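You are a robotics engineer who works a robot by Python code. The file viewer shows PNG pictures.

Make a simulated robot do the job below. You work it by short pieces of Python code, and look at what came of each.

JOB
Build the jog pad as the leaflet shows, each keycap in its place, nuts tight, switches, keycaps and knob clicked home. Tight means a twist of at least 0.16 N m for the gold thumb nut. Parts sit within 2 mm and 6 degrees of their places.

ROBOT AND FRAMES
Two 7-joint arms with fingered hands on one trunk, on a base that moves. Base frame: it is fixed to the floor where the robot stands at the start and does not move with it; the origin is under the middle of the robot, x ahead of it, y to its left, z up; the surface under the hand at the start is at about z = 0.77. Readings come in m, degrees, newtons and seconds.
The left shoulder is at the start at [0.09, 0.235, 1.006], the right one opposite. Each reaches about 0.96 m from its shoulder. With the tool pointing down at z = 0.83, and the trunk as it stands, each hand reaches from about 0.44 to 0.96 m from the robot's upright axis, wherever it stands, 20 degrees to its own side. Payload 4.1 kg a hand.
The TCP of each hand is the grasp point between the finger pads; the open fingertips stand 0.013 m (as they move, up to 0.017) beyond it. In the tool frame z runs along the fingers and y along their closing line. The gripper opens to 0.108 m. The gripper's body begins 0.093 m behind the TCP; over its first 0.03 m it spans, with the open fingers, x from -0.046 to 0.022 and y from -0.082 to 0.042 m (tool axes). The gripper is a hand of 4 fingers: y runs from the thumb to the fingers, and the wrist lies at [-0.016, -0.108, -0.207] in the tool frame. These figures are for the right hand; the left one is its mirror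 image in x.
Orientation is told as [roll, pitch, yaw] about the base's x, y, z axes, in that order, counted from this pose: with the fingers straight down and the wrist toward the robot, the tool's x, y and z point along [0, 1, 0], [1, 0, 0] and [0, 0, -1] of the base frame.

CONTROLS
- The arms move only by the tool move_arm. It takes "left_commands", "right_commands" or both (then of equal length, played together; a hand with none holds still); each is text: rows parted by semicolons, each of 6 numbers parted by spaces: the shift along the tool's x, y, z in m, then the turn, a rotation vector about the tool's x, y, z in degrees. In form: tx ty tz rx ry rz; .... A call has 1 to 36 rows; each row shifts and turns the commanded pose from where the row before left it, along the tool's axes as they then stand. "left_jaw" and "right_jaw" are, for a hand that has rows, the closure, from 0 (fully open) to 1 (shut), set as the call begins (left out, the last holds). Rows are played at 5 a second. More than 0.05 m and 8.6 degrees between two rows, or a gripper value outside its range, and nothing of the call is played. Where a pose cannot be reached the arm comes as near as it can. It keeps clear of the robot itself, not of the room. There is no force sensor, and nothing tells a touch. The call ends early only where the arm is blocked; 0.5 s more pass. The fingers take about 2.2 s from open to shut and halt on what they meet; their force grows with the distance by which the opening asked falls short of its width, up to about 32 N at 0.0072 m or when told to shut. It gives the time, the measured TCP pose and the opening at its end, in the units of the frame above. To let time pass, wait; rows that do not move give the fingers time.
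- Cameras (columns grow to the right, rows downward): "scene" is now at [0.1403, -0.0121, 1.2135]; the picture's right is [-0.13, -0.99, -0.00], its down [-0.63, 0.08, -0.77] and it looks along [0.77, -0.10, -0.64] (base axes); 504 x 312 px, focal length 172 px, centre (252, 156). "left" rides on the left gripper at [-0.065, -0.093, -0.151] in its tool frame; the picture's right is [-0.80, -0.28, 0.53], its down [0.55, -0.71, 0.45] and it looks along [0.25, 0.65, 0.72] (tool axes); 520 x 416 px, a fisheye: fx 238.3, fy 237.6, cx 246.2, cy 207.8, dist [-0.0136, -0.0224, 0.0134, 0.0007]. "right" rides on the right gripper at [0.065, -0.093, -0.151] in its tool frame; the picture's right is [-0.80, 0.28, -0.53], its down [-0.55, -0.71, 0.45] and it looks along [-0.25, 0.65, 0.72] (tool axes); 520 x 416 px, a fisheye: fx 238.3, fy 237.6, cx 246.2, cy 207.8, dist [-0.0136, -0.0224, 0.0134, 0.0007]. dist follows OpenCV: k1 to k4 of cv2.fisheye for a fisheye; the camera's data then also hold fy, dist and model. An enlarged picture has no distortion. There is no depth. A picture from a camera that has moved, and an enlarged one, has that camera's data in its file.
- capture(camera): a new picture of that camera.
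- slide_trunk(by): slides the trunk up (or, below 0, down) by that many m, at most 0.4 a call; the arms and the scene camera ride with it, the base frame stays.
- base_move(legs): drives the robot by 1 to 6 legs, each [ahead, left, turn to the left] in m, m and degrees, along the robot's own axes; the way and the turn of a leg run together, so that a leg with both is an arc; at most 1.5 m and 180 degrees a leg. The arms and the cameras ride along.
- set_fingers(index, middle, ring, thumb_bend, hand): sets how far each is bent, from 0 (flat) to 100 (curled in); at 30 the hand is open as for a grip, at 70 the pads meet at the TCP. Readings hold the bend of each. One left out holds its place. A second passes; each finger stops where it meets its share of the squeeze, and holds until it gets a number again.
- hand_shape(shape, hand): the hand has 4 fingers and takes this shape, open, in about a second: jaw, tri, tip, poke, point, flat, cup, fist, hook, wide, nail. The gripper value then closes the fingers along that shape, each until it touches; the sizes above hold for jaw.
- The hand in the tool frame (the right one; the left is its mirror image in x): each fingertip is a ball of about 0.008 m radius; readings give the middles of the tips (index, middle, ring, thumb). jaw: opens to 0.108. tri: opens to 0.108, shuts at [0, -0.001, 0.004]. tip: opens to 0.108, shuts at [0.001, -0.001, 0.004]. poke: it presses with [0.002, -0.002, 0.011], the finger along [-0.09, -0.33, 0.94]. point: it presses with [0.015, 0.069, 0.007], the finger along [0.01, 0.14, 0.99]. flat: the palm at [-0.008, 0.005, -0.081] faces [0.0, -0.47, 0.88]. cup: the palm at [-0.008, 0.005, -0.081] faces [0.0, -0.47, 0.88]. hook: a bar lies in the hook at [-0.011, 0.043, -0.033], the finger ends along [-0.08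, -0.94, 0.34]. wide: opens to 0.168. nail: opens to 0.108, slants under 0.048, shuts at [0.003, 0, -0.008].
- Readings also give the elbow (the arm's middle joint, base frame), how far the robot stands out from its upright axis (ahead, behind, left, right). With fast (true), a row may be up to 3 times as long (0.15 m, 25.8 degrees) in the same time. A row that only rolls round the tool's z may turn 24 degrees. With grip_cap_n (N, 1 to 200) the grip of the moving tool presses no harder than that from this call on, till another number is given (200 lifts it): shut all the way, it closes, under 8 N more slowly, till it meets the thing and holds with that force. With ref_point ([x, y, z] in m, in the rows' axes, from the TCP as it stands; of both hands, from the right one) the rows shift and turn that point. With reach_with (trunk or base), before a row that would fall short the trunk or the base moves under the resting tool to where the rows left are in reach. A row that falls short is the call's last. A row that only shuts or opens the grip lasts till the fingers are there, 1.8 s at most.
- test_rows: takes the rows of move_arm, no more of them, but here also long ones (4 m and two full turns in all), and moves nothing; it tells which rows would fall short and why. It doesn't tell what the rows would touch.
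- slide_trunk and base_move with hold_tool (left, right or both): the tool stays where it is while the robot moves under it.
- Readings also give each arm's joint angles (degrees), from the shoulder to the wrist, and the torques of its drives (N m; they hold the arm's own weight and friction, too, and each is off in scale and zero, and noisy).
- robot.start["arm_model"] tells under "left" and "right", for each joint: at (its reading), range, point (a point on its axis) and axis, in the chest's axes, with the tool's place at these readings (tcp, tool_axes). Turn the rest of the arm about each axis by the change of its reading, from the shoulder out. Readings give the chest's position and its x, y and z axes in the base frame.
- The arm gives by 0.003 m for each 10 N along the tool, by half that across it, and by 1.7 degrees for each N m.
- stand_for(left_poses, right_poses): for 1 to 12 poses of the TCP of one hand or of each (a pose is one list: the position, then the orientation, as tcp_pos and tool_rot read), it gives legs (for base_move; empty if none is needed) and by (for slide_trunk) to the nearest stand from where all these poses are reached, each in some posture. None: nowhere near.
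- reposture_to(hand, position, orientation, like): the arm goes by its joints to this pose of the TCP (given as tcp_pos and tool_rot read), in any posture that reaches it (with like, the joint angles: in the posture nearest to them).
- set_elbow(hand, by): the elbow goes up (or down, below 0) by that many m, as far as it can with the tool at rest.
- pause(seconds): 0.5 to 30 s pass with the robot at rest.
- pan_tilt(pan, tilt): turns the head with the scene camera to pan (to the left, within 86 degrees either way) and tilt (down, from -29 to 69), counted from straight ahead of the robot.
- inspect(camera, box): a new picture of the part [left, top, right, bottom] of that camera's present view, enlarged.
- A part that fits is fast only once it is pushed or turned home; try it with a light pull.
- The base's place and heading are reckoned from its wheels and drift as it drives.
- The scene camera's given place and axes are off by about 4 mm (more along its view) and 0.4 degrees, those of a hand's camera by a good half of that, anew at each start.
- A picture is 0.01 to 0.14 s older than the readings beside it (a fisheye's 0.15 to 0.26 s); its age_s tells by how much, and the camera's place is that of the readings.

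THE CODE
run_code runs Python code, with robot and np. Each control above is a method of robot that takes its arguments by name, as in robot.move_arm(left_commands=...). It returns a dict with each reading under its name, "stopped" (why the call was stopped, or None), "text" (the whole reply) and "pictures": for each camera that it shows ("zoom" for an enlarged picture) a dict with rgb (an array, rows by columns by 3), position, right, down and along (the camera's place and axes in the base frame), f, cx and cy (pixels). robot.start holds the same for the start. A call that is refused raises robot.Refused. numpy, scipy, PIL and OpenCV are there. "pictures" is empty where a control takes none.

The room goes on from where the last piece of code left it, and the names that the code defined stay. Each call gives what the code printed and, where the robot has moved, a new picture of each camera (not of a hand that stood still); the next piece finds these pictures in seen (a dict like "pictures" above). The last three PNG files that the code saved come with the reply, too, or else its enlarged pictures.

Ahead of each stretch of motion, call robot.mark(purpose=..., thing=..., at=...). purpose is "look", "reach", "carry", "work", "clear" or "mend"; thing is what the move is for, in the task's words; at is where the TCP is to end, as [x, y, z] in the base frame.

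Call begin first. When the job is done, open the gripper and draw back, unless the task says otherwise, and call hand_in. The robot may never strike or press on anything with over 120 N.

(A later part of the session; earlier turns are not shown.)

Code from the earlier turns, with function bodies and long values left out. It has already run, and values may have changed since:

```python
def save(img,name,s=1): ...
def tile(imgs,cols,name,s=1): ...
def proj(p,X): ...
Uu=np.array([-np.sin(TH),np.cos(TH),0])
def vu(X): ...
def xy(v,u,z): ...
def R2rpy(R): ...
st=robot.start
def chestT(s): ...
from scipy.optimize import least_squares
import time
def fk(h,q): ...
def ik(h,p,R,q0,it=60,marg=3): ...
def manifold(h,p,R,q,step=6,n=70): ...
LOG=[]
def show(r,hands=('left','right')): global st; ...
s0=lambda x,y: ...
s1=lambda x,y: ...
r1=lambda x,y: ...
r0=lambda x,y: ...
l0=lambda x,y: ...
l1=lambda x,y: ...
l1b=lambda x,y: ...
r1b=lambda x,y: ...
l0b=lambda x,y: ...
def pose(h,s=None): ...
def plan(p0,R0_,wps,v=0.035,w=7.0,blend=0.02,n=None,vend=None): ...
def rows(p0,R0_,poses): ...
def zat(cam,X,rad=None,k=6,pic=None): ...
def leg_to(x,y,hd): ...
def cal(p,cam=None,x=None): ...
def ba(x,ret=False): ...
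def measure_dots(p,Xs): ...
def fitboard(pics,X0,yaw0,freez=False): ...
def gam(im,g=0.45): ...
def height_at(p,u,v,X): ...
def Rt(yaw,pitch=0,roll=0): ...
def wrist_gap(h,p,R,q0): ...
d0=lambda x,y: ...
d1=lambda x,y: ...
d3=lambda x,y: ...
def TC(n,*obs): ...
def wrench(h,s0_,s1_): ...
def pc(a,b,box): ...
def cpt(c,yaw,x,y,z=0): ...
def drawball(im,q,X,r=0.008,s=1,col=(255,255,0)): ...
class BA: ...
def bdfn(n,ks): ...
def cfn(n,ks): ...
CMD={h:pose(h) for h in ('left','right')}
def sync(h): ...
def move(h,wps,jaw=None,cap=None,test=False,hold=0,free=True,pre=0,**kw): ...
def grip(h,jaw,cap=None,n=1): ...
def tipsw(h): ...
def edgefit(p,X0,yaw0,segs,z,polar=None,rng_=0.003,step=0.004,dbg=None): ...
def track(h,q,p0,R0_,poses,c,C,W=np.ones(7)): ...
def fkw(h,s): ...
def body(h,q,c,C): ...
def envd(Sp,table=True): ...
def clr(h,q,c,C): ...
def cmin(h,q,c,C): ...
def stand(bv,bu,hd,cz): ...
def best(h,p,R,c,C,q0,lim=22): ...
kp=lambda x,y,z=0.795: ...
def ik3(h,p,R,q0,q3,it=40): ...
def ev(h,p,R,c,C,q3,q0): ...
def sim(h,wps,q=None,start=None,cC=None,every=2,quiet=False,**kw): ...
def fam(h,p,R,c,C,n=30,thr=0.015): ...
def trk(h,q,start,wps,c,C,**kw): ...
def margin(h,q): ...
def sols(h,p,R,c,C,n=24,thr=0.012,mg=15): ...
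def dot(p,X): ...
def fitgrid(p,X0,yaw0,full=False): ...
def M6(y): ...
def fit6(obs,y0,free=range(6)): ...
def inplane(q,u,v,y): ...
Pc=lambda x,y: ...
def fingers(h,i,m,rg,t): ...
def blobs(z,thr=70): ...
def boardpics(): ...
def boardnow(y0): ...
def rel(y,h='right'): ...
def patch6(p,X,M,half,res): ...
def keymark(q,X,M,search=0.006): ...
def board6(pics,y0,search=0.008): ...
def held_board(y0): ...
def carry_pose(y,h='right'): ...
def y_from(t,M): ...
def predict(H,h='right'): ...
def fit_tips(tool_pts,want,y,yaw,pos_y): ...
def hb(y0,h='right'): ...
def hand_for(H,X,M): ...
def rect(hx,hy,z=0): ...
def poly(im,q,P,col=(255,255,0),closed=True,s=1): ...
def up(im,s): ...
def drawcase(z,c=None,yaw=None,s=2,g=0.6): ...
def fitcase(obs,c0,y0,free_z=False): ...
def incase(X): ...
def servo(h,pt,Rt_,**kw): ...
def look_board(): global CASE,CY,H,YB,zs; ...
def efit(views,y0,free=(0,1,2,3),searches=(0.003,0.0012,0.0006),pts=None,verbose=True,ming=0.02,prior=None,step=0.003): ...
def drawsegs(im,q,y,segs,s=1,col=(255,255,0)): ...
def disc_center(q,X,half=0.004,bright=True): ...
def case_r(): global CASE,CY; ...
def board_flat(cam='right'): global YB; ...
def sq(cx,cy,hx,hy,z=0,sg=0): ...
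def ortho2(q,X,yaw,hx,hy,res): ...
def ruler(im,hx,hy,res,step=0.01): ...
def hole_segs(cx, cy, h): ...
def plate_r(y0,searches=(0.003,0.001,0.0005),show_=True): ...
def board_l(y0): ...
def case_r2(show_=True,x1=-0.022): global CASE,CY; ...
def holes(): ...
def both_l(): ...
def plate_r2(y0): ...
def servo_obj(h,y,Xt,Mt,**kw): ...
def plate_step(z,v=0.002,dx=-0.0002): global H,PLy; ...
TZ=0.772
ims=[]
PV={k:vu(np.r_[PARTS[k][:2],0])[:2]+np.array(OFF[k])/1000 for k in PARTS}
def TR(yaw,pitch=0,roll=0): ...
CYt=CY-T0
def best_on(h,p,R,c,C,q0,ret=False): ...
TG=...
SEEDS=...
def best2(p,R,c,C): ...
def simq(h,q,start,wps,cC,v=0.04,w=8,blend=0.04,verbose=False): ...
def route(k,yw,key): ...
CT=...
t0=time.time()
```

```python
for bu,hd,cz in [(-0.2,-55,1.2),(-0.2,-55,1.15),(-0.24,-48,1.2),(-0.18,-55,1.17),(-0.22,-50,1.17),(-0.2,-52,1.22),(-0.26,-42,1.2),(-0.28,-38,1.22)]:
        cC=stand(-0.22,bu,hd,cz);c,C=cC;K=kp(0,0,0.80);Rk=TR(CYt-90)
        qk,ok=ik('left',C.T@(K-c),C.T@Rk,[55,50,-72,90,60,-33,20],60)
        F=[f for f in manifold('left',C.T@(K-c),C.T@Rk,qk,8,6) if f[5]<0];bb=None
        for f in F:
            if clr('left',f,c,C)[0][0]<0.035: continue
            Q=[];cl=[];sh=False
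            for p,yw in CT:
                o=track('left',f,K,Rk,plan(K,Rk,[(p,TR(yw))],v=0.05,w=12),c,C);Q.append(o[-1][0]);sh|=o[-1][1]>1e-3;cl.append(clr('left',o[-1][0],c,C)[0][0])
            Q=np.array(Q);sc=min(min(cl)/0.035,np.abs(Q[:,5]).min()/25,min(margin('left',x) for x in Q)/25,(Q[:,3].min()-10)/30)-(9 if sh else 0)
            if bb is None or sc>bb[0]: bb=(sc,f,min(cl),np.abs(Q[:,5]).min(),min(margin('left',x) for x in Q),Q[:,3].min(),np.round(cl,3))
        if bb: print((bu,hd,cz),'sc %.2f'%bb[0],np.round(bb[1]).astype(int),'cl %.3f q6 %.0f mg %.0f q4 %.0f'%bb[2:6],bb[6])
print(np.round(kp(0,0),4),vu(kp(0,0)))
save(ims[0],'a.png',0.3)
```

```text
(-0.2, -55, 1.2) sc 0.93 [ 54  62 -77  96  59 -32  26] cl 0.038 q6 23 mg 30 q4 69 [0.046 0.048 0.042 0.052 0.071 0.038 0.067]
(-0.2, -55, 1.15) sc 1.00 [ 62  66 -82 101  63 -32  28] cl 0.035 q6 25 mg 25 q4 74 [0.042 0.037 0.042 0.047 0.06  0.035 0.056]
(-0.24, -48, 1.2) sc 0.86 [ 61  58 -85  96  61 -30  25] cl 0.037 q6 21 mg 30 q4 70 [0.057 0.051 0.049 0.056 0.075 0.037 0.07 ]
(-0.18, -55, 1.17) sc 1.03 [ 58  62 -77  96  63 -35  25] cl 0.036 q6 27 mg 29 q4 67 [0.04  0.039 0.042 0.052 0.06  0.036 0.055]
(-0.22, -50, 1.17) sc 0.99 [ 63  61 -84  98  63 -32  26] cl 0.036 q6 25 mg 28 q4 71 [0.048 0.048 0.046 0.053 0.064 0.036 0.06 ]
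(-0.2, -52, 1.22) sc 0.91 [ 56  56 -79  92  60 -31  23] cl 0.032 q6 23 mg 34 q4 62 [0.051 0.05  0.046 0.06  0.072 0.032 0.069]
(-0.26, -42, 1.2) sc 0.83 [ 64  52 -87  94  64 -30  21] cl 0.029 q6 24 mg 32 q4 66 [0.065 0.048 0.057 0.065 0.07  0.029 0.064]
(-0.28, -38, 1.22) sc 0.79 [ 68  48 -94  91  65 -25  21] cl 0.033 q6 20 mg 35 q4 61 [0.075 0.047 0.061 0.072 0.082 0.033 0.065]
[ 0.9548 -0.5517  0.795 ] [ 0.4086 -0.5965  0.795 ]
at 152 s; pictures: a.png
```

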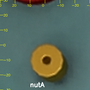

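```python
SC=(-0.22,-0.20,-53,1.19);cS,CS=stand(*SC);K=kp(0,0,0.80);Rk=TR(CYt-90)
QK,ok=ik('left',CS.T@(K-cS),CS.T@Rk,[56,61,-78,96,60,-32,25],60);print(np.round(QK))
QL_=[track('left',QK,K,Rk,plan(K,Rk,[(p,TR(yw))],v=0.05,w=12),cS,CS)[-1][0] for p,yw in CT+[(kp(0,-0.103,0.88),CYt-90),(xy(0.32,-0.645,0.80),-114),(xy(0.32,-0.22,0.9),-80)]]
LS=np.vstack([np.vstack([body('left',q,cS,CS)[0],body('left',q,cS,CS)[2]]) for q in QL_])
CAMT={h:(np.array([sg*0.065,-0.093,-0.151]),np.array([[-0.8,sg*0.28,-sg*0.53],[-sg*0.55,-0.71,0.45],[-sg*0.25,0.65,0.72]])) for h,sg in (('right',1),('left',-1))}
def camof(h,p,R):
    o,B_=CAMT[h];return dict(position=p+R@o,right=R@B_[0],down=R@B_[1],along=R@B_[2],f=238.3,fy=237.6,cx=246.2,cy=207.8,model='fisheye',dist=[-0.0136,-0.0224,0.0134,0.0007])
STS=[stand(-0.22,-0.20,hd,1.19) for hd in (-53,-40,-25,-10,5,20,40)]
def viewcost(q,verbose=False):
    p,R,P,A=fk('right',q);p=CS@p+cS;R=CS@R;cam=camof('right',p,R);X=vu(cam['position'])
    uv=proj(cam,[kp(0,0.11),kp(0,-0.08),kp(0,0)])
    e=[(X[0]-0.17)/0.02,(X[1]+0.585)/0.03,(X[2]-1.20)/0.05]
    e+=list(np.maximum(0,np.hypot(uv[:,0]-246,uv[:,1]-208)-195)/10)+list(np.maximum(0,uv[:,0]-205)/10)
    cl=[min(clr('right',q,c,C))[0] for c,C in STS];e+=list(np.maximum(0,0.07-np.array(cl))/0.01)
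    a,w,hd=body('right',q,cS,CS);S_=np.vstack([a,hd,[[*p,0.04]]]);d=(np.linalg.norm(S_[:,None,:3]-LS[None,:,:3],axis=2)-S_[:,None,3]-LS[None,:,3]).min()
    e+=[max(0,0.10-d)/0.01,max(0,32-margin('right',q))/4,max(0,25-abs(q[5]))/5]
    if verbose: print(np.round(q).astype(int),'cam',np.round(X,3),'uv',np.round(uv).astype(int).tolist(),'cl',np.round(cl,3),'dL %.3f'%d,'tcp',np.round(CS.T@(p-cS),3),np.round(R2rpy(CS.T@R)),'elbow',np.round(P[3],2))
    return np.array(e)
for q0 in ([96,1,119,99,-54,-83,-86],[90,10,110,100,-54,-60,-60],[50,45,-36,110,80,-70,0],[60,30,-60,100,60,-60,0],[50,20,20,100,0,-60,0]):
    q0=np.array(q0,float);s=least_squares(lambda q:np.r_[viewcost(q),(q-q0)/60],q0,diff_step=2e-2,max_nfev=40);print('cost %.2f'%s.cost,end=' ');viewcost(s.x,True)
save(ims[0],'a.png',0.3)
```

```text
[ 57.  60. -78.  96.  61. -33.  24.]
cost 52.75 [155 -26 150  94 -89 -70 -34] cam [ 0.094 -0.597  1.356] uv [[82, 222], [148, 205], [120, 212]] cl [0.155 0.14  0.133 0.071 0.053 0.079 0.182] dL 0.172 tcp [ 0.593 -0.012 -0.   ] [11.  4.  9.] elbow [0.22 0.09 0.21]
cost 58.46 [156 -26 150 103 -74 -65 -28] cam [ 0.077 -0.615  1.348] uv [[95, 304], [152, 267], [127, 283]] cl [0.137 0.139 0.135 0.068 0.045 0.066 0.163] dL 0.171 tcp [ 0.611 -0.013 -0.001] [27. -3. -7.] elbow [0.22 0.09 0.21]
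cost 5.00 [ 89  36 -59 108  81 -86  68] cam [ 0.15  -0.564  1.299] uv [[136, 176], [214, 178], [181, 177]] cl [0.078 0.076 0.1   0.063 0.062 0.108 0.112] dL 0.114 tcp [ 0.578  0.061 -0.067] [ 9. 14. 26.] elbow [ 0.46 -0.32  0.06]
cost 3.18 [108  40 -84 106  94 -84  81] cam [ 0.172 -0.578  1.278] uv [[67, 133], [149, 115], [114, 122]] cl [0.098 0.063 0.09  0.078 0.067 0.084 0.133] dL 0.161 tcp [ 0.579  0.005 -0.078] [-7. 20.  3.] elbow [ 0.43 -0.31  0.18]
cost 20.81 [ 94  47 -88 109 -13 -16 125] cam [ 0.082 -0.542  1.258] uv [[126, 376], [209, 406], [174, 396]] cl [0.086 0.091 0.068 0.059 0.094 0.127 0.092] dL 0.083 tcp [0.584 0.162 0.017] [ 14. -44.  53.] elbow [ 0.44 -0.38  0.1 ]
at 152 s; pictures: a.png
```

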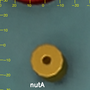

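```python
QV=np.array([98,38,-71,107,87,-85,74.]);viewcost(QV,True)
pV,RV,_,_=fk('right',QV)
c0,C0=chestT(st);p,R=CMD['right']
pR1=c0+C0@[0.46,-0.34,-0.17];RR1=C0@Rt(5,5,0)
wup=[(p+[0,0,0.06],Rt(9,3,7)),(xy(0.405,-0.59,1.05),None),(xy(0.33,-0.56,1.15),None),(pR1,RR1)]
qu,(pe,Re)=sim('right',wup,v=0.04,every=3,blend=0.04)
# self-motion from this posture to the outward elbow
pR2=c0+C0@[0.47,-0.22,-0.14];RR2=C0@Rt(8,10,0)
qn,ok=ik('right',C0.T@(pR2-c0),C0.T@RR2,[70,38,-50,115,85,-85,50]);print('normal',np.round(qn),ok,clr('right',qn,c0,C0))
for t in np.linspace(0,1,7):
    q=qu+(qn-qu)*t;pp,RR,P,A=fk('right',q);print(np.round(q).astype(int),np.round(vu(C0@pp+c0),2),'elbow',np.round(P[3],2),clr('right',q,c0,C0))
for i,l in enumerate(LOG[:22]): print(i,l['clock'],l['right_joint angles'],vu(l['right_tcp_pos']),l['chest position'][2])
save(ims[0],'a.png',0.3)
```

```text
[ 98  38 -71 107  87 -85  74] cam [ 0.164 -0.559  1.284] uv [[112, 148], [193, 145], [159, 146]] cl [0.074 0.061 0.097 0.071 0.059 0.1   0.121] dL 0.128 tcp [ 0.575  0.043 -0.08 ] [ 1. 19. 17.] elbow [ 0.45 -0.32  0.12]
0 [ 0.409 -0.59   0.813] [ 66   8 123  53 -35 -56 -82] ((0.061, 'leaf'), (0.02, 'leaf'), (0.022, 'back')) 
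3 [ 0.408 -0.59   0.917] [ 77   4 121  69 -43 -65 -80] ((0.097, 'back'), (0.075, 'leaf'), (0.022, 'back')) 
6 [ 0.405 -0.59   1.029] [ 87   2 118  80 -51 -73 -80] ((0.098, 'back'), (0.146, 'back'), (0.025, 'back')) 
9 [ 0.351 -0.568  1.122] [ 97  -2 115  98 -57 -82 -85] ((0.149, 'back'), (0.198, 'back'), (0.078, 'back')) 
12 [ 0.269 -0.527  1.183] [105  -9 113 117 -63 -89 -92] ((0.227, 'back'), (0.279, 'back'), (0.137, 'leaf')) 
15 [ 0.21  -0.495  1.215] [110 -13 110 129 -68 -94 -98] ((0.268, 'back'), (0.337, 'back'), (0.167, 'leaf')) 
rows 16 worst (0.02, 'leaf', 1, 0) end [110 -13 110 129 -68 -94 -98] 
normal [  47.   56.  -23.  141.   71. -112.   66.] False ((0.187, 'right'), (0.275, 'back'), (0.183, 'back'))
[110 -13 110 129 -68 -94 -98] [ 0.21 -0.5   1.22] elbow [ 0.41 -0.04  0.08] ((0.271, 'back'), (0.339, 'back'), (0.171, 'leaf'))
[100  -2  88 131 -44 -97 -70] [ 0.26 -0.63  1.33] elbow [ 0.45 -0.12  0.06] ((0.245, 'back'), (0.294, 'right'), (0.211, 'back'))
[  89   10   66  133  -21 -100  -43] [ 0.25 -0.71  1.51] elbow [ 0.47 -0.21  0.02] ((0.23, 'back'), (0.254, 'right'), (0.143, 'right'))
[  78   21   44  135    2 -103  -16] [ 0.25 -0.65  1.65] elbow [ 0.46 -0.3  -0.02] ((0.234, 'back'), (0.276, 'right'), (0.212, 'right'))
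[  68   33   22  137   25 -106   11] [ 0.29 -0.5   1.65] elbow [ 0.44 -0.38 -0.06] ((0.239, 'leaf'), (0.344, 'right'), (0.2, 'back'))
[  57   44    0  139   48 -109   39] [ 0.32 -0.39  1.48] elbow [ 0.39 -0.45 -0.09] ((0.206, 'leaf'), (0.33, 'back'), (0.13, 'back'))
[  47   56  -23  141   71 -112   66] [ 0.24 -0.38  1.25] elbow [ 0.33 -0.51 -0.11] ((0.187, 'right'), (0.275, 'back'), (0.183, 'back'))
0 5.2 [38.7, 81.8, 7.7, 134.6, 87.2, -103.9, 54.1] [-0.0388 -0.3804  1.4102] 1.3912
1 9.1 [38.4, 81.7, 7.9, 134.7, 87.0, -103.8, 54.1] [-0.039  -0.3821  1.4119] 1.3909
2 10.4 [38.4, 81.7, 7.9, 134.7, 87.0, -103.8, 54.1] [-0.0389 -0.3821  1.4119] 1.3909
3 15.6 [109.4, 12.6, 135.8, 88.9, -67.7, -60.2, -92.5] [ 0.1189 -0.4599  1.1408] 1.3911
4 18.3 [109.3, 12.6, 135.8, 88.9, -67.6, -60.3, -92.6] [ 0.3766 -0.5941  1.1399] 1.3913
5 20.3 [94.3, 10.4, 138.2, 78.5, -55.2, -55.3, -94.5] [ 0.3982 -0.5868  0.9988] 1.3866
6 20.9 [94.3, 10.4, 138.2, 78.5, -55.3, -55.3, -94.5] [ 0.3982 -0.587   0.9988] 1.3867
7 23.9 [70.2, 12.3, 129.4, 48.1, -50.3, -55.3, -74.4] [ 0.3985 -0.5856  0.8458] 1.3927
8 25.4 [60.3, 13.2, 123.0, 38.1, -35.0, -51.0, -77.9] [ 0.4001 -0.587   0.7858] 1.3946
9 26.7 [60.3, 13.2, 123.2, 38.5, -34.8, -51.1, -78.3] [ 0.3961 -0.5879  0.785 ] 1.3942
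10 27.8 [61.9, 12.3, 121.9, 40.0, -37.3, -51.9, -75.0] [ 0.4019 -0.5873  0.7988] 1.3942
11 29.6 [62.0, 12.2, 121.9, 40.3, -37.4, -52.1, -75.0] [ 0.4002 -0.5872  0.7984] 1.3936
12 31.9 [62.2, 13.0, 121.2, 39.0, -38.5, -52.8, -72.8] [ 0.4063 -0.5878  0.806 ] 1.3936
13 33.2 [59.6, 13.5, 122.4, 37.0, -32.4, -49.9, -78.6] [ 0.4063 -0.5878  0.7845] 1.3936
14 34.3 [59.7, 13.5, 122.4, 37.1, -32.4, -49.9, -78.7] [ 0.4063 -0.5879  0.7849] 1.3936
15 35.8 [60.9, 10.7, 122.1, 41.7, -31.2, -48.1, -82.0] [ 0.4063 -0.5877  0.785 ] 1.3937
16 36.7 [60.9, 10.7, 122.0, 41.6, -31.4, -48.0, -81.9] [ 0.406  -0.5878  0.7848] 1.3936
17 38.0 [60.6, 11.2, 121.7, 40.3, -32.1, -47.9, -80.5] [ 0.4067 -0.5878  0.7841] 1.3937
18 38.9 [60.6, 11.2, 121.7, 40.3, -32.0, -48.0, -80.6] [ 0.4067 -0.5877  0.7843] 1.3936
19 40.8 [62.1, 10.2, 121.6, 44.2, -32.5, -50.1, -80.8] [ 0.4019 -0.5901  0.7953] 1.3938
20 44.0 [68.2, 8.1, 119.8, 49.6, -44.6, -54.5, -71.1] [ 0.4067 -0.5887  0.8466] 1.3924
21 47.1 [94.0, -0.5, 117.8, 102.9, -48.2, -80.0, -92.4] [ 0.3087 -0.59    1.0941] 1.3929
at 152 s; pictures: a.png
```

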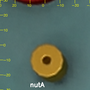

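```python
def move2(wl,wr,jl=None,jr=None,cap=None,free=True,**kw):
    nl=len(plan(*CMD['left'],wl,**kw));nr=len(plan(*CMD['right'],wr,**kw));n=max(nl,nr);a={}
    ends={}
    for h,w_ in (('left',wl),('right',wr)):
        ps=plan(*CMD[h],w_,n=n,**kw);a[h+'_commands']=rows(*CMD[h],ps);ends[h]=ps[-1]
    if jl is not None:a['left_jaw']=jl
    if jr is not None:a['right_jaw']=jr
    if cap is not None:a['grip_cap_n']=cap
    r=show(robot.move_arm(**a))
    for h in ends:
        CMD[h]=ends[h];print('  ',h,'rows',n,'err',np.round((pose(h)[0]-ends[h][0])*1000,1))
        if free or r['stopped']:sync(h)
    return r
pR2=c0+C0@[0.475,0.0,-0.085];RR2=C0@RV
qn,ok=ik('right',C0.T@(pR2-c0),C0.T@RR2,QV);print('normal',np.round(qn),ok,clr('right',qn,c0,C0))
sync('left')
wl=[(xy(0.25,0.08,1.10),TR(-55)),(xy(0.234,0.145,1.04),TR(-35))]
ql,_=sim('left',wl,v=0.04,every=3)
pp,RR,P,A=fk('left',ql);print('elbow',P[3])
if ok:
    robot.mark(purpose='clear',thing='plate',at=[float(x) for x in pR1])
    move2(wl,wup,cap=200,v=0.04,blend=0.04)
save(ims[0],'a.png',0.3)
```

```text
normal [ 97.  47. -68. 129.  89. -86.  88.] True ((0.265, 'back'), (0.266, 'back'), (0.196, 'back'))
0 [ 0.308 -0.063  1.184] [ 52  47 -36 121  82 -78  -5] ((0.228, 'back'), (0.162, 'back'), (0.138, 'back')) 
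3 [0.274 0.022 1.134] [ 36  57 -32 131  74 -72   2] ((0.285, 'back'), (0.221, 'back'), (0.159, 'chart')) 
6 [0.244 0.103 1.079] [ 17  64 -26 136  61 -65  10] ((0.337, 'back'), (0.275, 'back'), (0.164, 'chart')) 
9 [0.234 0.145 1.04 ] [  6  64 -23 135  49 -62  19] ((0.342, 'table'), (0.303, 'back'), (0.163, 'chart')) 
rows 10 worst (0.138, 'back', 2, 0) end [  6  64 -23 135  49 -62  19] 
elbow [ 0.1291  0.576  -0.176 ]
t 156.9 stopped None base [0.2463, -0.1843, 6.1] chest [0.2537, -0.1791, 1.3818]
left [0.7045, 0.1685, 1.0404] vu [0.233  0.1455 1.0404] [0.1, 0.3, -29.1] w 0.1074 q [6.6, 63.5, -23.0, 135.0, 49.3, -62.8, 18.6]
right [0.7487, -0.4724, 1.2151] vu [ 0.2117 -0.4966  1.2151] [0.1, 5.1, 10.9] w 0.0724 q [103.6, -15.4, 102.2, 128.6, -65.1, -100.3, -94.3]
   left rows 16 err [-1.   0.4  0.4]
   right rows 16 err [ 2.2 -1.1 -0.3]
at 157 s; pictures: scene, right, left, a.png
```

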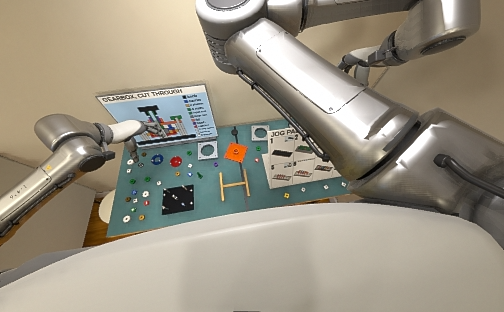

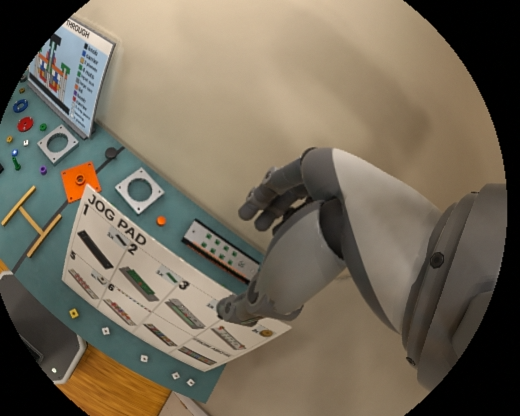

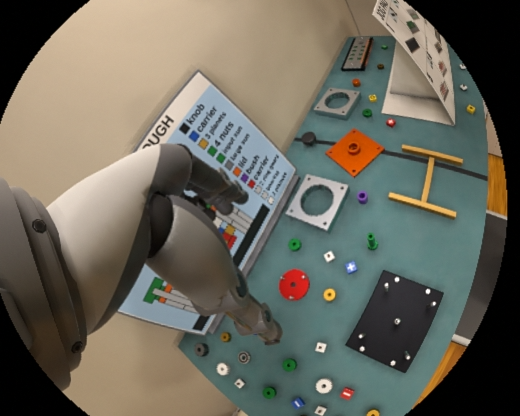

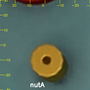

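```python
def leafpt(u,s): return xy(0.093+0.143*s,u,0.77+0.266*s)
e_up=(leafpt(0,1)-leafpt(0,0));e_up/=np.linalg.norm(e_up);Ml=np.array([e_up,Uu,np.cross(e_up,Uu)]).T
ims=[]
for s_ in (0.68,0.24):
    for u_ in (-0.345,-0.445,-0.55,-0.655):
        X=leafpt(u_,s_);z=zat('right',X,0.07);ims.append(gam(ortho2(cal(z),X,Ml,0.066,0.056,0.00025),0.8))
tile(ims,4,'a.png',1)
```

```text
at 157 s; pictures: a.png
```

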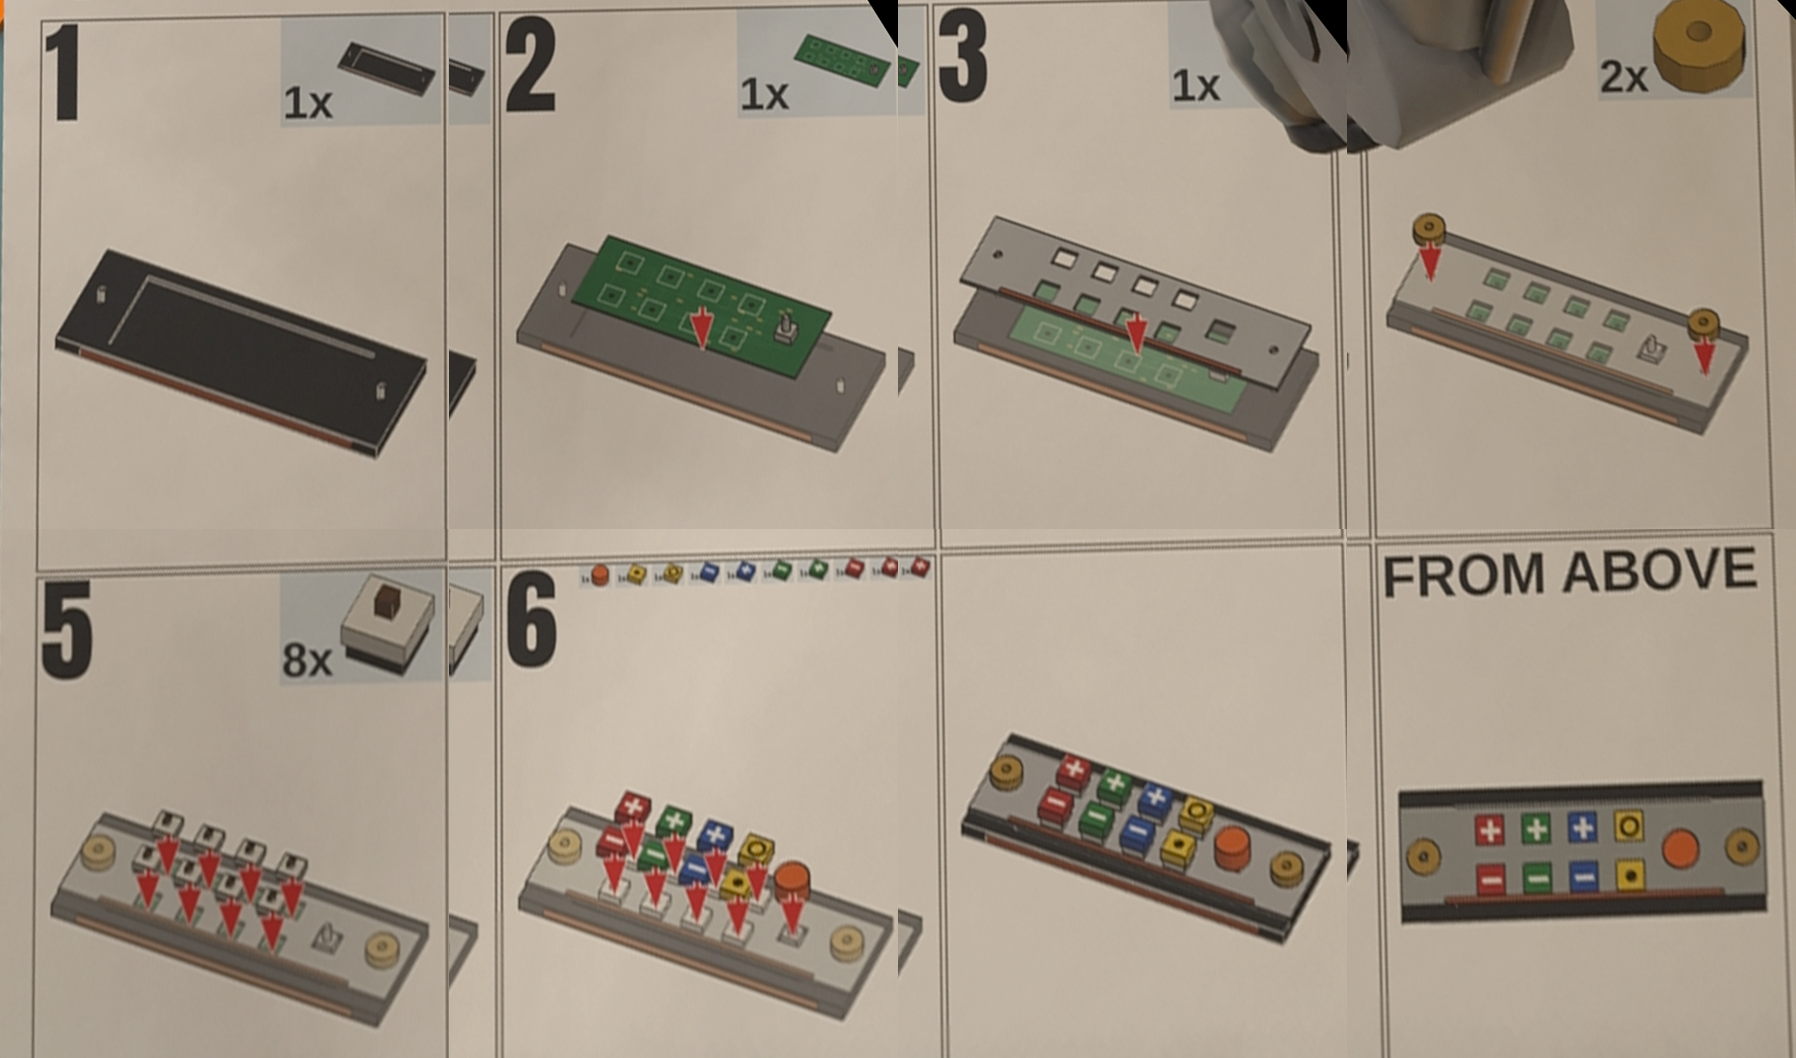

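```python
c0,C0=chestT(st);pR2=c0+C0@[0.475,0.0,-0.085];RR2=C0@RV
robot.mark(purpose='clear',thing='plate',at=[float(x) for x in pR2])
try:
    r=show(robot.reposture_to(hand='right',position=[float(x) for x in pR2],orientation=[float(x) for x in R2rpy(RR2)],like=[float(x) for x in qn]));sync('right')
except robot.Refused as e: print('refused',e)
robot.mark(purpose='reach',thing='gold thumb nut',at=[float(x) for x in xy(*PV['nutA'],0.78)])
r=show(robot.hand_shape(shape='nail',hand='left'),('left',));print(r['left_fingertips'],r['left_bend'])
save(ims[0],'a.png',0.2)
```

```text
refused it found no way there; nothing moved
t 157.8 stopped None base [0.2463, -0.1843, 6.1] chest [0.2533, -0.1789, 1.3818]
left [0.7042, 0.1686, 1.0405] vu [0.2328 0.1456 1.0405] [0.1, 0.2, -29.1] w 0.1007 q [6.6, 63.5, -22.9, 135.0, 49.3, -62.7, 18.6]
[[-0.0013, 0.0609, 0.003], [0.0098, -0.003, -0.0481], [0.0269, -0.0089, -0.0565], [0.0067, -0.0614, 0.0024]] [31.0, 91.0, 93.0, 31.0]
at 158 s; pictures: scene, left, a.png
```

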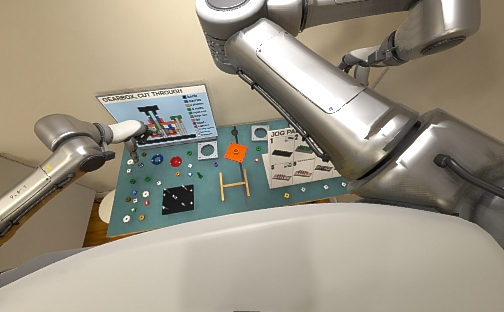

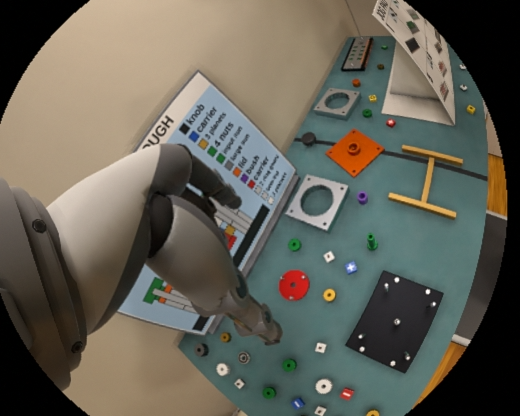

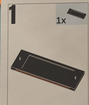

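```python
qs=np.array(st['right_joint angles']);c0,C0=chestT(st)
def pathcost(qe,verbose=False,qs=qs):
    ps_=[fk('right',qs+(qe-qs)*t)[0] for t in np.linspace(0,1,9)];a,b=ps_[0],ps_[-1];d=b-a
    dev=[np.linalg.norm(p-a-np.clip((p-a)@d/(d@d),0,1)*d) for p in ps_[1:-1]];sink=[min(a[2],b[2])-p[2] for p in ps_[1:-1]]
    X=vu(C0@b+c0);cl=min(min(clr('right',qs+(qe-qs)*t,c0,C0))[0] for t in (0.25,0.5,0.75,1))
    e=np.r_[np.maximum(0,np.array(dev)-0.17)/0.005,np.maximum(0,np.array(sink)-0.03)/0.005,max(0,0.12-cl)/0.01,max(0,20-margin('right',qe))/3,(qe-QV)/np.array([40,30,15,40,50,50,60])]
    if verbose: print(np.round(qe).astype(int),'dev %.3f sink %.3f cl %.3f'%(max(dev),max(sink),cl),np.round(X,2),'chest',np.round(b,2),np.round(R2rpy(fk('right',qe)[1])))
    return e
sols_=[]
for q0 in (qn,QV,[60,30,-20,110,20,-40,0],[70,30,-60,100,-40,-20,100],[70,30,-60,110,-90,60,-90]):
    s=least_squares(pathcost,np.array(q0,float),diff_step=1e-2,max_nfev=60);print('%.1f'%s.cost,end=' ');pathcost(s.x,True);sols_.append(s.x)
save(ims[0],'a.png',0.2)
```

```text
3.2 [120  67 -40  78  70 -95  59] dev 0.171 sink -0.176 cl 0.120 [ 0.34 -0.47  1.86] chest [ 0.59 -0.32  0.48] [ 31. -28. -22.]
14.0 [ 118   -4  -47   21  -61 -100   64] dev 0.173 sink -0.141 cl 0.094 [ 0.37 -0.12  1.82] chest [0.62 0.04 0.45] [114. -77. 180.]
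3.9 [114  48 -63  77 -19 -95 -13] dev 0.170 sink -0.159 cl 0.119 [ 0.34 -0.44  1.92] chest [ 0.59 -0.28  0.54] [-110.  -39.   12.]
12.3 [ 79   4 -23 125 -82 -96  13] dev 0.172 sink -0.071 cl 0.225 [ 0.16 -0.34  1.68] chest [ 0.41 -0.19  0.3 ] [  83.  -70. -128.]
9.5 [  3  -4 -61 123 -40 -96 -23] dev 0.172 sink -0.101 cl 0.108 [ 0.17 -0.16  1.04] chest [ 0.42 -0.   -0.34] [-44.   8.  50.]
at 158 s; pictures: a.png
```

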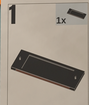

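```python
pathcost(np.array(LOG[3]['right_joint angles']),True,np.array(LOG[2]['right_joint angles']))
p,R=CMD['right']
for tgt_,Rr_ in [(xy(0.22,-0.50,1.215),TR(5,-25)),(xy(0.28,-0.55,1.20),TR(0,-30)),(xy(0.30,-0.50,1.25),TR(0,-45)),(xy(0.25,-0.58,1.15),TR(0,-10))]:
    q,_=sim('right',[(tgt_,Rr_)],quiet=True)
    F=manifold('right',C0.T@(tgt_-c0),C0.T@Rr_,q,20,25)
    print([ (int(f[2]),int(margin('right',f)),round(fk('right',f)[2][3][2],2)) for f in F])
    for f in F:
        if -40<f[2]<25: print('    ',np.round(f).astype(int))
save(ims[0],'a.png',0.2)
```

```text
[109  13 136  89 -68 -60 -92] dev 0.500 sink -0.044 cl -0.101 [ 0.39 -0.6   1.14] chest [ 0.64 -0.45 -0.24] [-0. -0.  3.]
rows 7 worst (0.166, 'leaf', 2, 2) end [ 110    1  121  143  -41 -111 -122] 
[(143, 3, np.float64(0.27)), (137, 3, np.float64(0.23)), (129, 2, np.float64(0.17)), (120, 1, np.float64(0.11))]
rows 8 worst (0.156, 'leaf', 2, 4) end [ 100   -3  115  135  -25 -108 -105] 
[(140, 6, np.float64(0.21)), (133, 11, np.float64(0.16)), (125, 10, np.float64(0.1)), (115, 6, np.float64(0.04)), (105, 4, np.float64(-0.02))]
rows 10 worst (0.168, 'leaf', 2, 0) end [ 107   -7  123  143  -10 -111 -106] 
[(139, 4, np.float64(0.18)), (132, 2, np.float64(0.13)), (122, 1, np.float64(0.08))]
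rows 6 worst (0.101, 'leaf', 2, 5) end [  95   -2  110  126  -41 -101 -102] 
[(88, 2, np.float64(-0.11)), (99, 8, np.float64(-0.05)), (110, 14, np.float64(0.01)), (120, 19, np.float64(0.08)), (130, 16, np.float64(0.14)), (138, 8, np.float64(0.2))]
at 158 s; pictures: a.png
```

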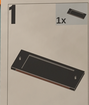

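```python
robot.mark(purpose='clear',thing='plate',at=[float(x) for x in pR2])
done=False
for pc_,(yw,pt) in [((0.50,0.03,-0.07),(17,19)),((0.50,0.03,0.03),(17,10)),((0.50,-0.10,-0.10),(12,15)),((0.50,-0.12,0.05),(12,10)),((0.50,-0.25,-0.12),(5,12)),((0.50,-0.28,0.05),(5,5)),((0.5,-0.38,-0.15),(0,10)),((0.48,-0.35,0.15),(0,0))]:
    Rr_=Rt(yw,pt,0);q,ok=ik('right',np.array(pc_),Rr_,QV,marg=10)
    print(pc_,ok,np.round(q))
    if not ok: continue
    try:
        r=show(robot.reposture_to(hand='right',position=[float(x) for x in c0+C0@pc_],orientation=[float(x) for x in R2rpy(C0@Rr_)],like=[float(x) for x in q]));sync('right');done=True;break
    except robot.Refused as e: print('refused',e)
save(ims[0],'a.png',0.2)
```

```text
(0.5, 0.03, -0.07) True [100.  42. -69. 121.  90. -88.  84.]
t 166.3 stopped None base [0.2463, -0.1843, 6.1] chest [0.2536, -0.1788, 1.3815]
left [0.7043, 0.1686, 1.0404] vu [0.2329 0.1456 1.0404] [0.1, 0.2, -29.2] w 0.101 q [6.6, 63.6, -22.9, 135.1, 49.4, -62.8, 18.6]
right [0.747, -0.0958, 1.3104] vu [ 0.2484 -0.1218  1.3104] [-0.1, 19.2, 23.0] w 0.0726 q [99.4, 41.7, -68.2, 121.3, 90.1, -88.3, 84.5]
at 166 s; pictures: scene, right, a.png
```

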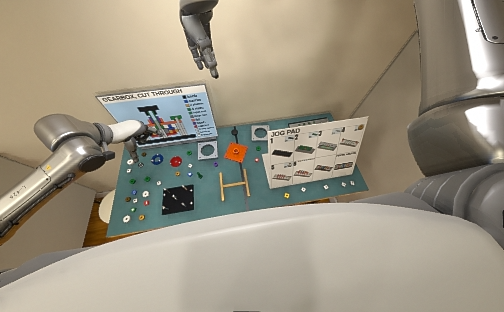

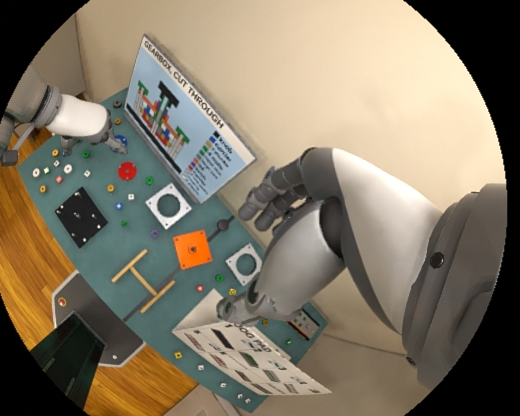

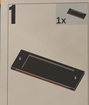

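```python
c0,C0=chestT(st);sync('left')
robot.mark(purpose='reach',thing='gold thumb nut',at=[float(x) for x in xy(*PV['nutA'],0.78)])
r=move2([(xy(*PV['nutA'],1.02),TR(-58))],[(c0+C0@pV,C0@RV)],jl=0.68,v=0.02,w=4)
print(r['left_fingertips'],r['left_bend'])
z1=zat('right',pose('left')[0]+[0,0,0.03],0.09);z2=zat('scene',pose('left')[0]+[0,0,0.03],0.09);z3=zat('left',pose('left')[0],0.05)
tile([z1['rgb'],z2['rgb'],z3['rgb']],3,'a.png',1.2)
```

```text
t 168.8 stopped None base [0.2463, -0.1843, 6.1] chest [0.254, -0.1788, 1.3815]
left [0.7064, 0.1675, 1.0198] vu [0.2348 0.1443 1.0198] [0.2, 0.0, -52.0] w 0.0326 q [12.1, 68.3, -27.3, 128.5, 71.0, -55.4, -11.1]
right [0.8204, -0.0783, 1.298] vu [ 0.3232 -0.1118  1.298 ] [1.1, 18.8, 22.9] w 0.0726 q [97.2, 38.0, -69.9, 107.8, 86.4, -85.9, 74.4]
   left rows 8 err [ 1.2 -0.5 -0.2]
   right rows 8 err [ 0.1 -1.3 -1.7]
[[-0.0022, 0.0211, -0.0083], [0.0102, -0.0036, -0.0516], [0.0269, -0.0074, -0.0597], [-0.0002, -0.0244, -0.0102]] [70.0, 93.0, 95.0, 31.0]
at 169 s; pictures: scene, right, left, a.png
```

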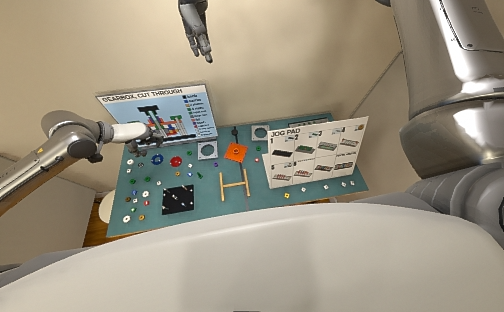

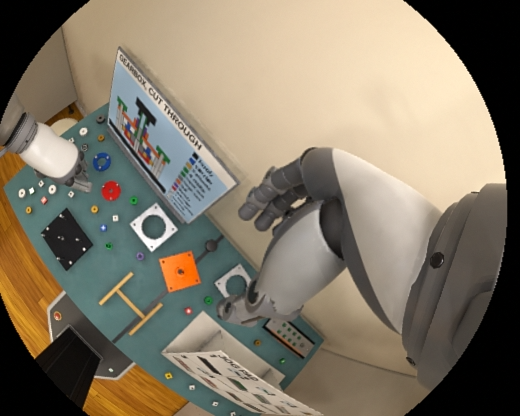

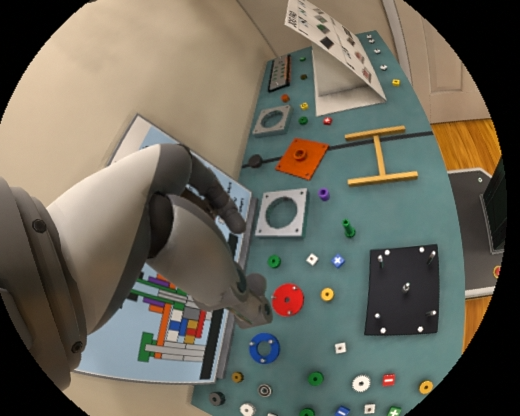

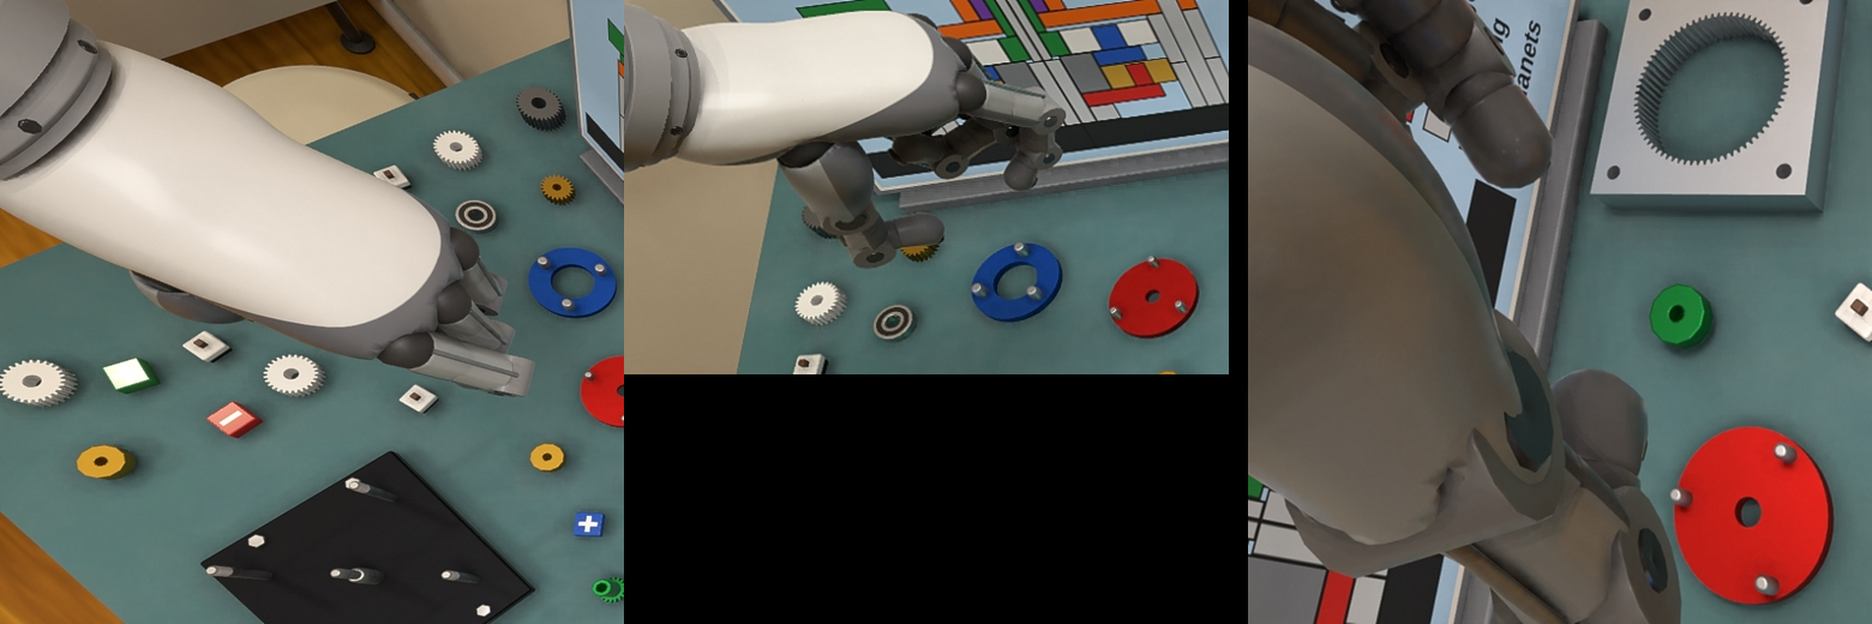

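```python
tw=tipsw('left');ims=[]
for cam,X,k in [('scene',(tw[0]+tw[3])/2-0.008*pose('left')[1][:,1],9),('left',tw[3],7),('left',tw[0],7),('right',tw[3],10)]:
    z=zat(cam,X,k=k);im=up(gam(z['rgb'],0.6),2);q=cal(z)
    for w in tw[[0,3]]: drawball(im,q,w,s=2)
    ims.append(im)
tile(ims,2,'a.png',0.8)
print(vu(robot.capture(camera='scene')['pictures']['scene']['position']))
```

```text
[-0.1363 -0.1652  1.5729]
at 169 s; pictures: a.png
```

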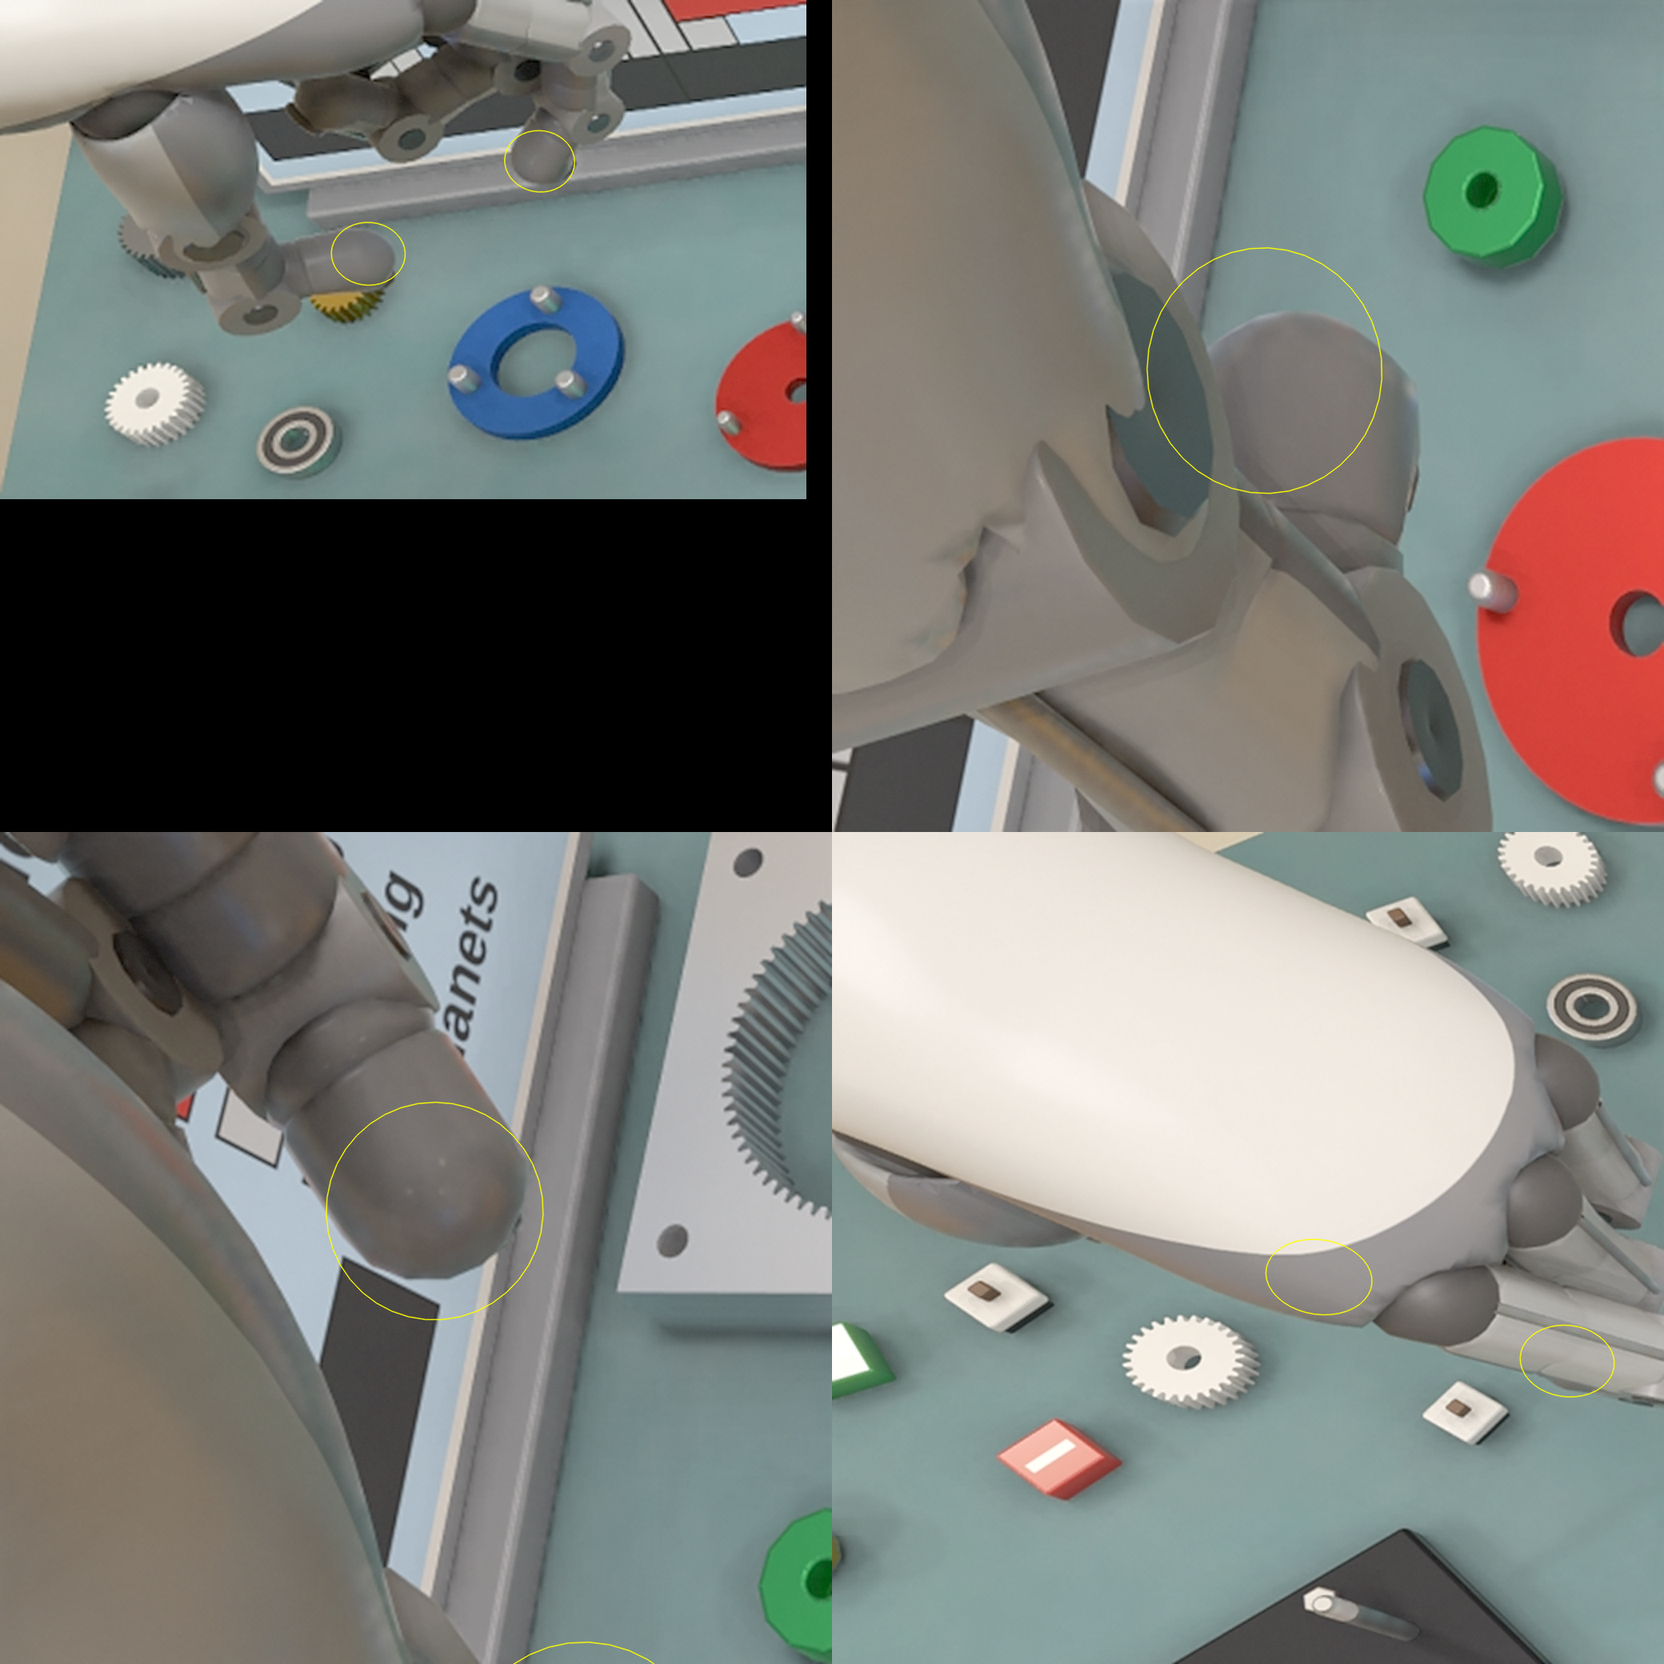

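```python
r=show(robot.hand_shape(shape='tri',hand='left'),('left',));print(r['left_fingertips'],r['left_bend'])
r=show(robot.slide_trunk(by=-0.185));sync('left');sync('right');print(r['left_fingertips'],r['left_bend'])
X=xy(*PV['nutA'],TZ+0.009)
z1=zat('right',X,0.06);z2=zat('scene',X,0.06);z3=zat('left',X,0.025)
tile([z1['rgb'],z2['rgb'],z3['rgb']],3,'a.png',1.2)
```

```text
t 169.7 stopped None base [0.2463, -0.1843, 6.1] chest [0.254, -0.1788, 1.3815]
left [0.7066, 0.1673, 1.0198] vu [0.235  0.1441 1.0198] [0.1, 0.0, -52.0] w 0.105 q [12.1, 68.3, -27.3, 128.4, 71.0, -55.4, -11.0]
[[-0.0067, 0.0591, 0.004], [0.0098, 0.0587, 0.0046], [0.0261, -0.0079, -0.0601], [0.0078, -0.0594, 0.0021]] [31.0, 33.0, 95.0, 30.0]
t 172.5 stopped None base [0.2463, -0.1843, 6.1] chest [0.2522, -0.1801, 1.1985]
left [0.7051, 0.1682, 0.8355] vu [0.2336 0.1451 0.8355] [0.1, 0.1, -51.9] w 0.1077 q [12.1, 68.3, -27.2, 128.3, 71.0, -55.4, -11.1]
right [0.8197, -0.0794, 1.1147] vu [ 0.3224 -0.1128  1.1147] [1.1, 18.7, 22.9] w 0.0726 q [97.2, 38.0, -69.9, 107.9, 86.4, -85.9, 74.5]
[[-0.0091, 0.0587, 0.0048], [0.0101, 0.0614, 0.0054], [0.0261, -0.0079, -0.0601], [0.007, -0.061, 0.002]] [31.0, 30.0, 95.0, 16.0]
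at 172 s; pictures: scene, right, left, a.png
```

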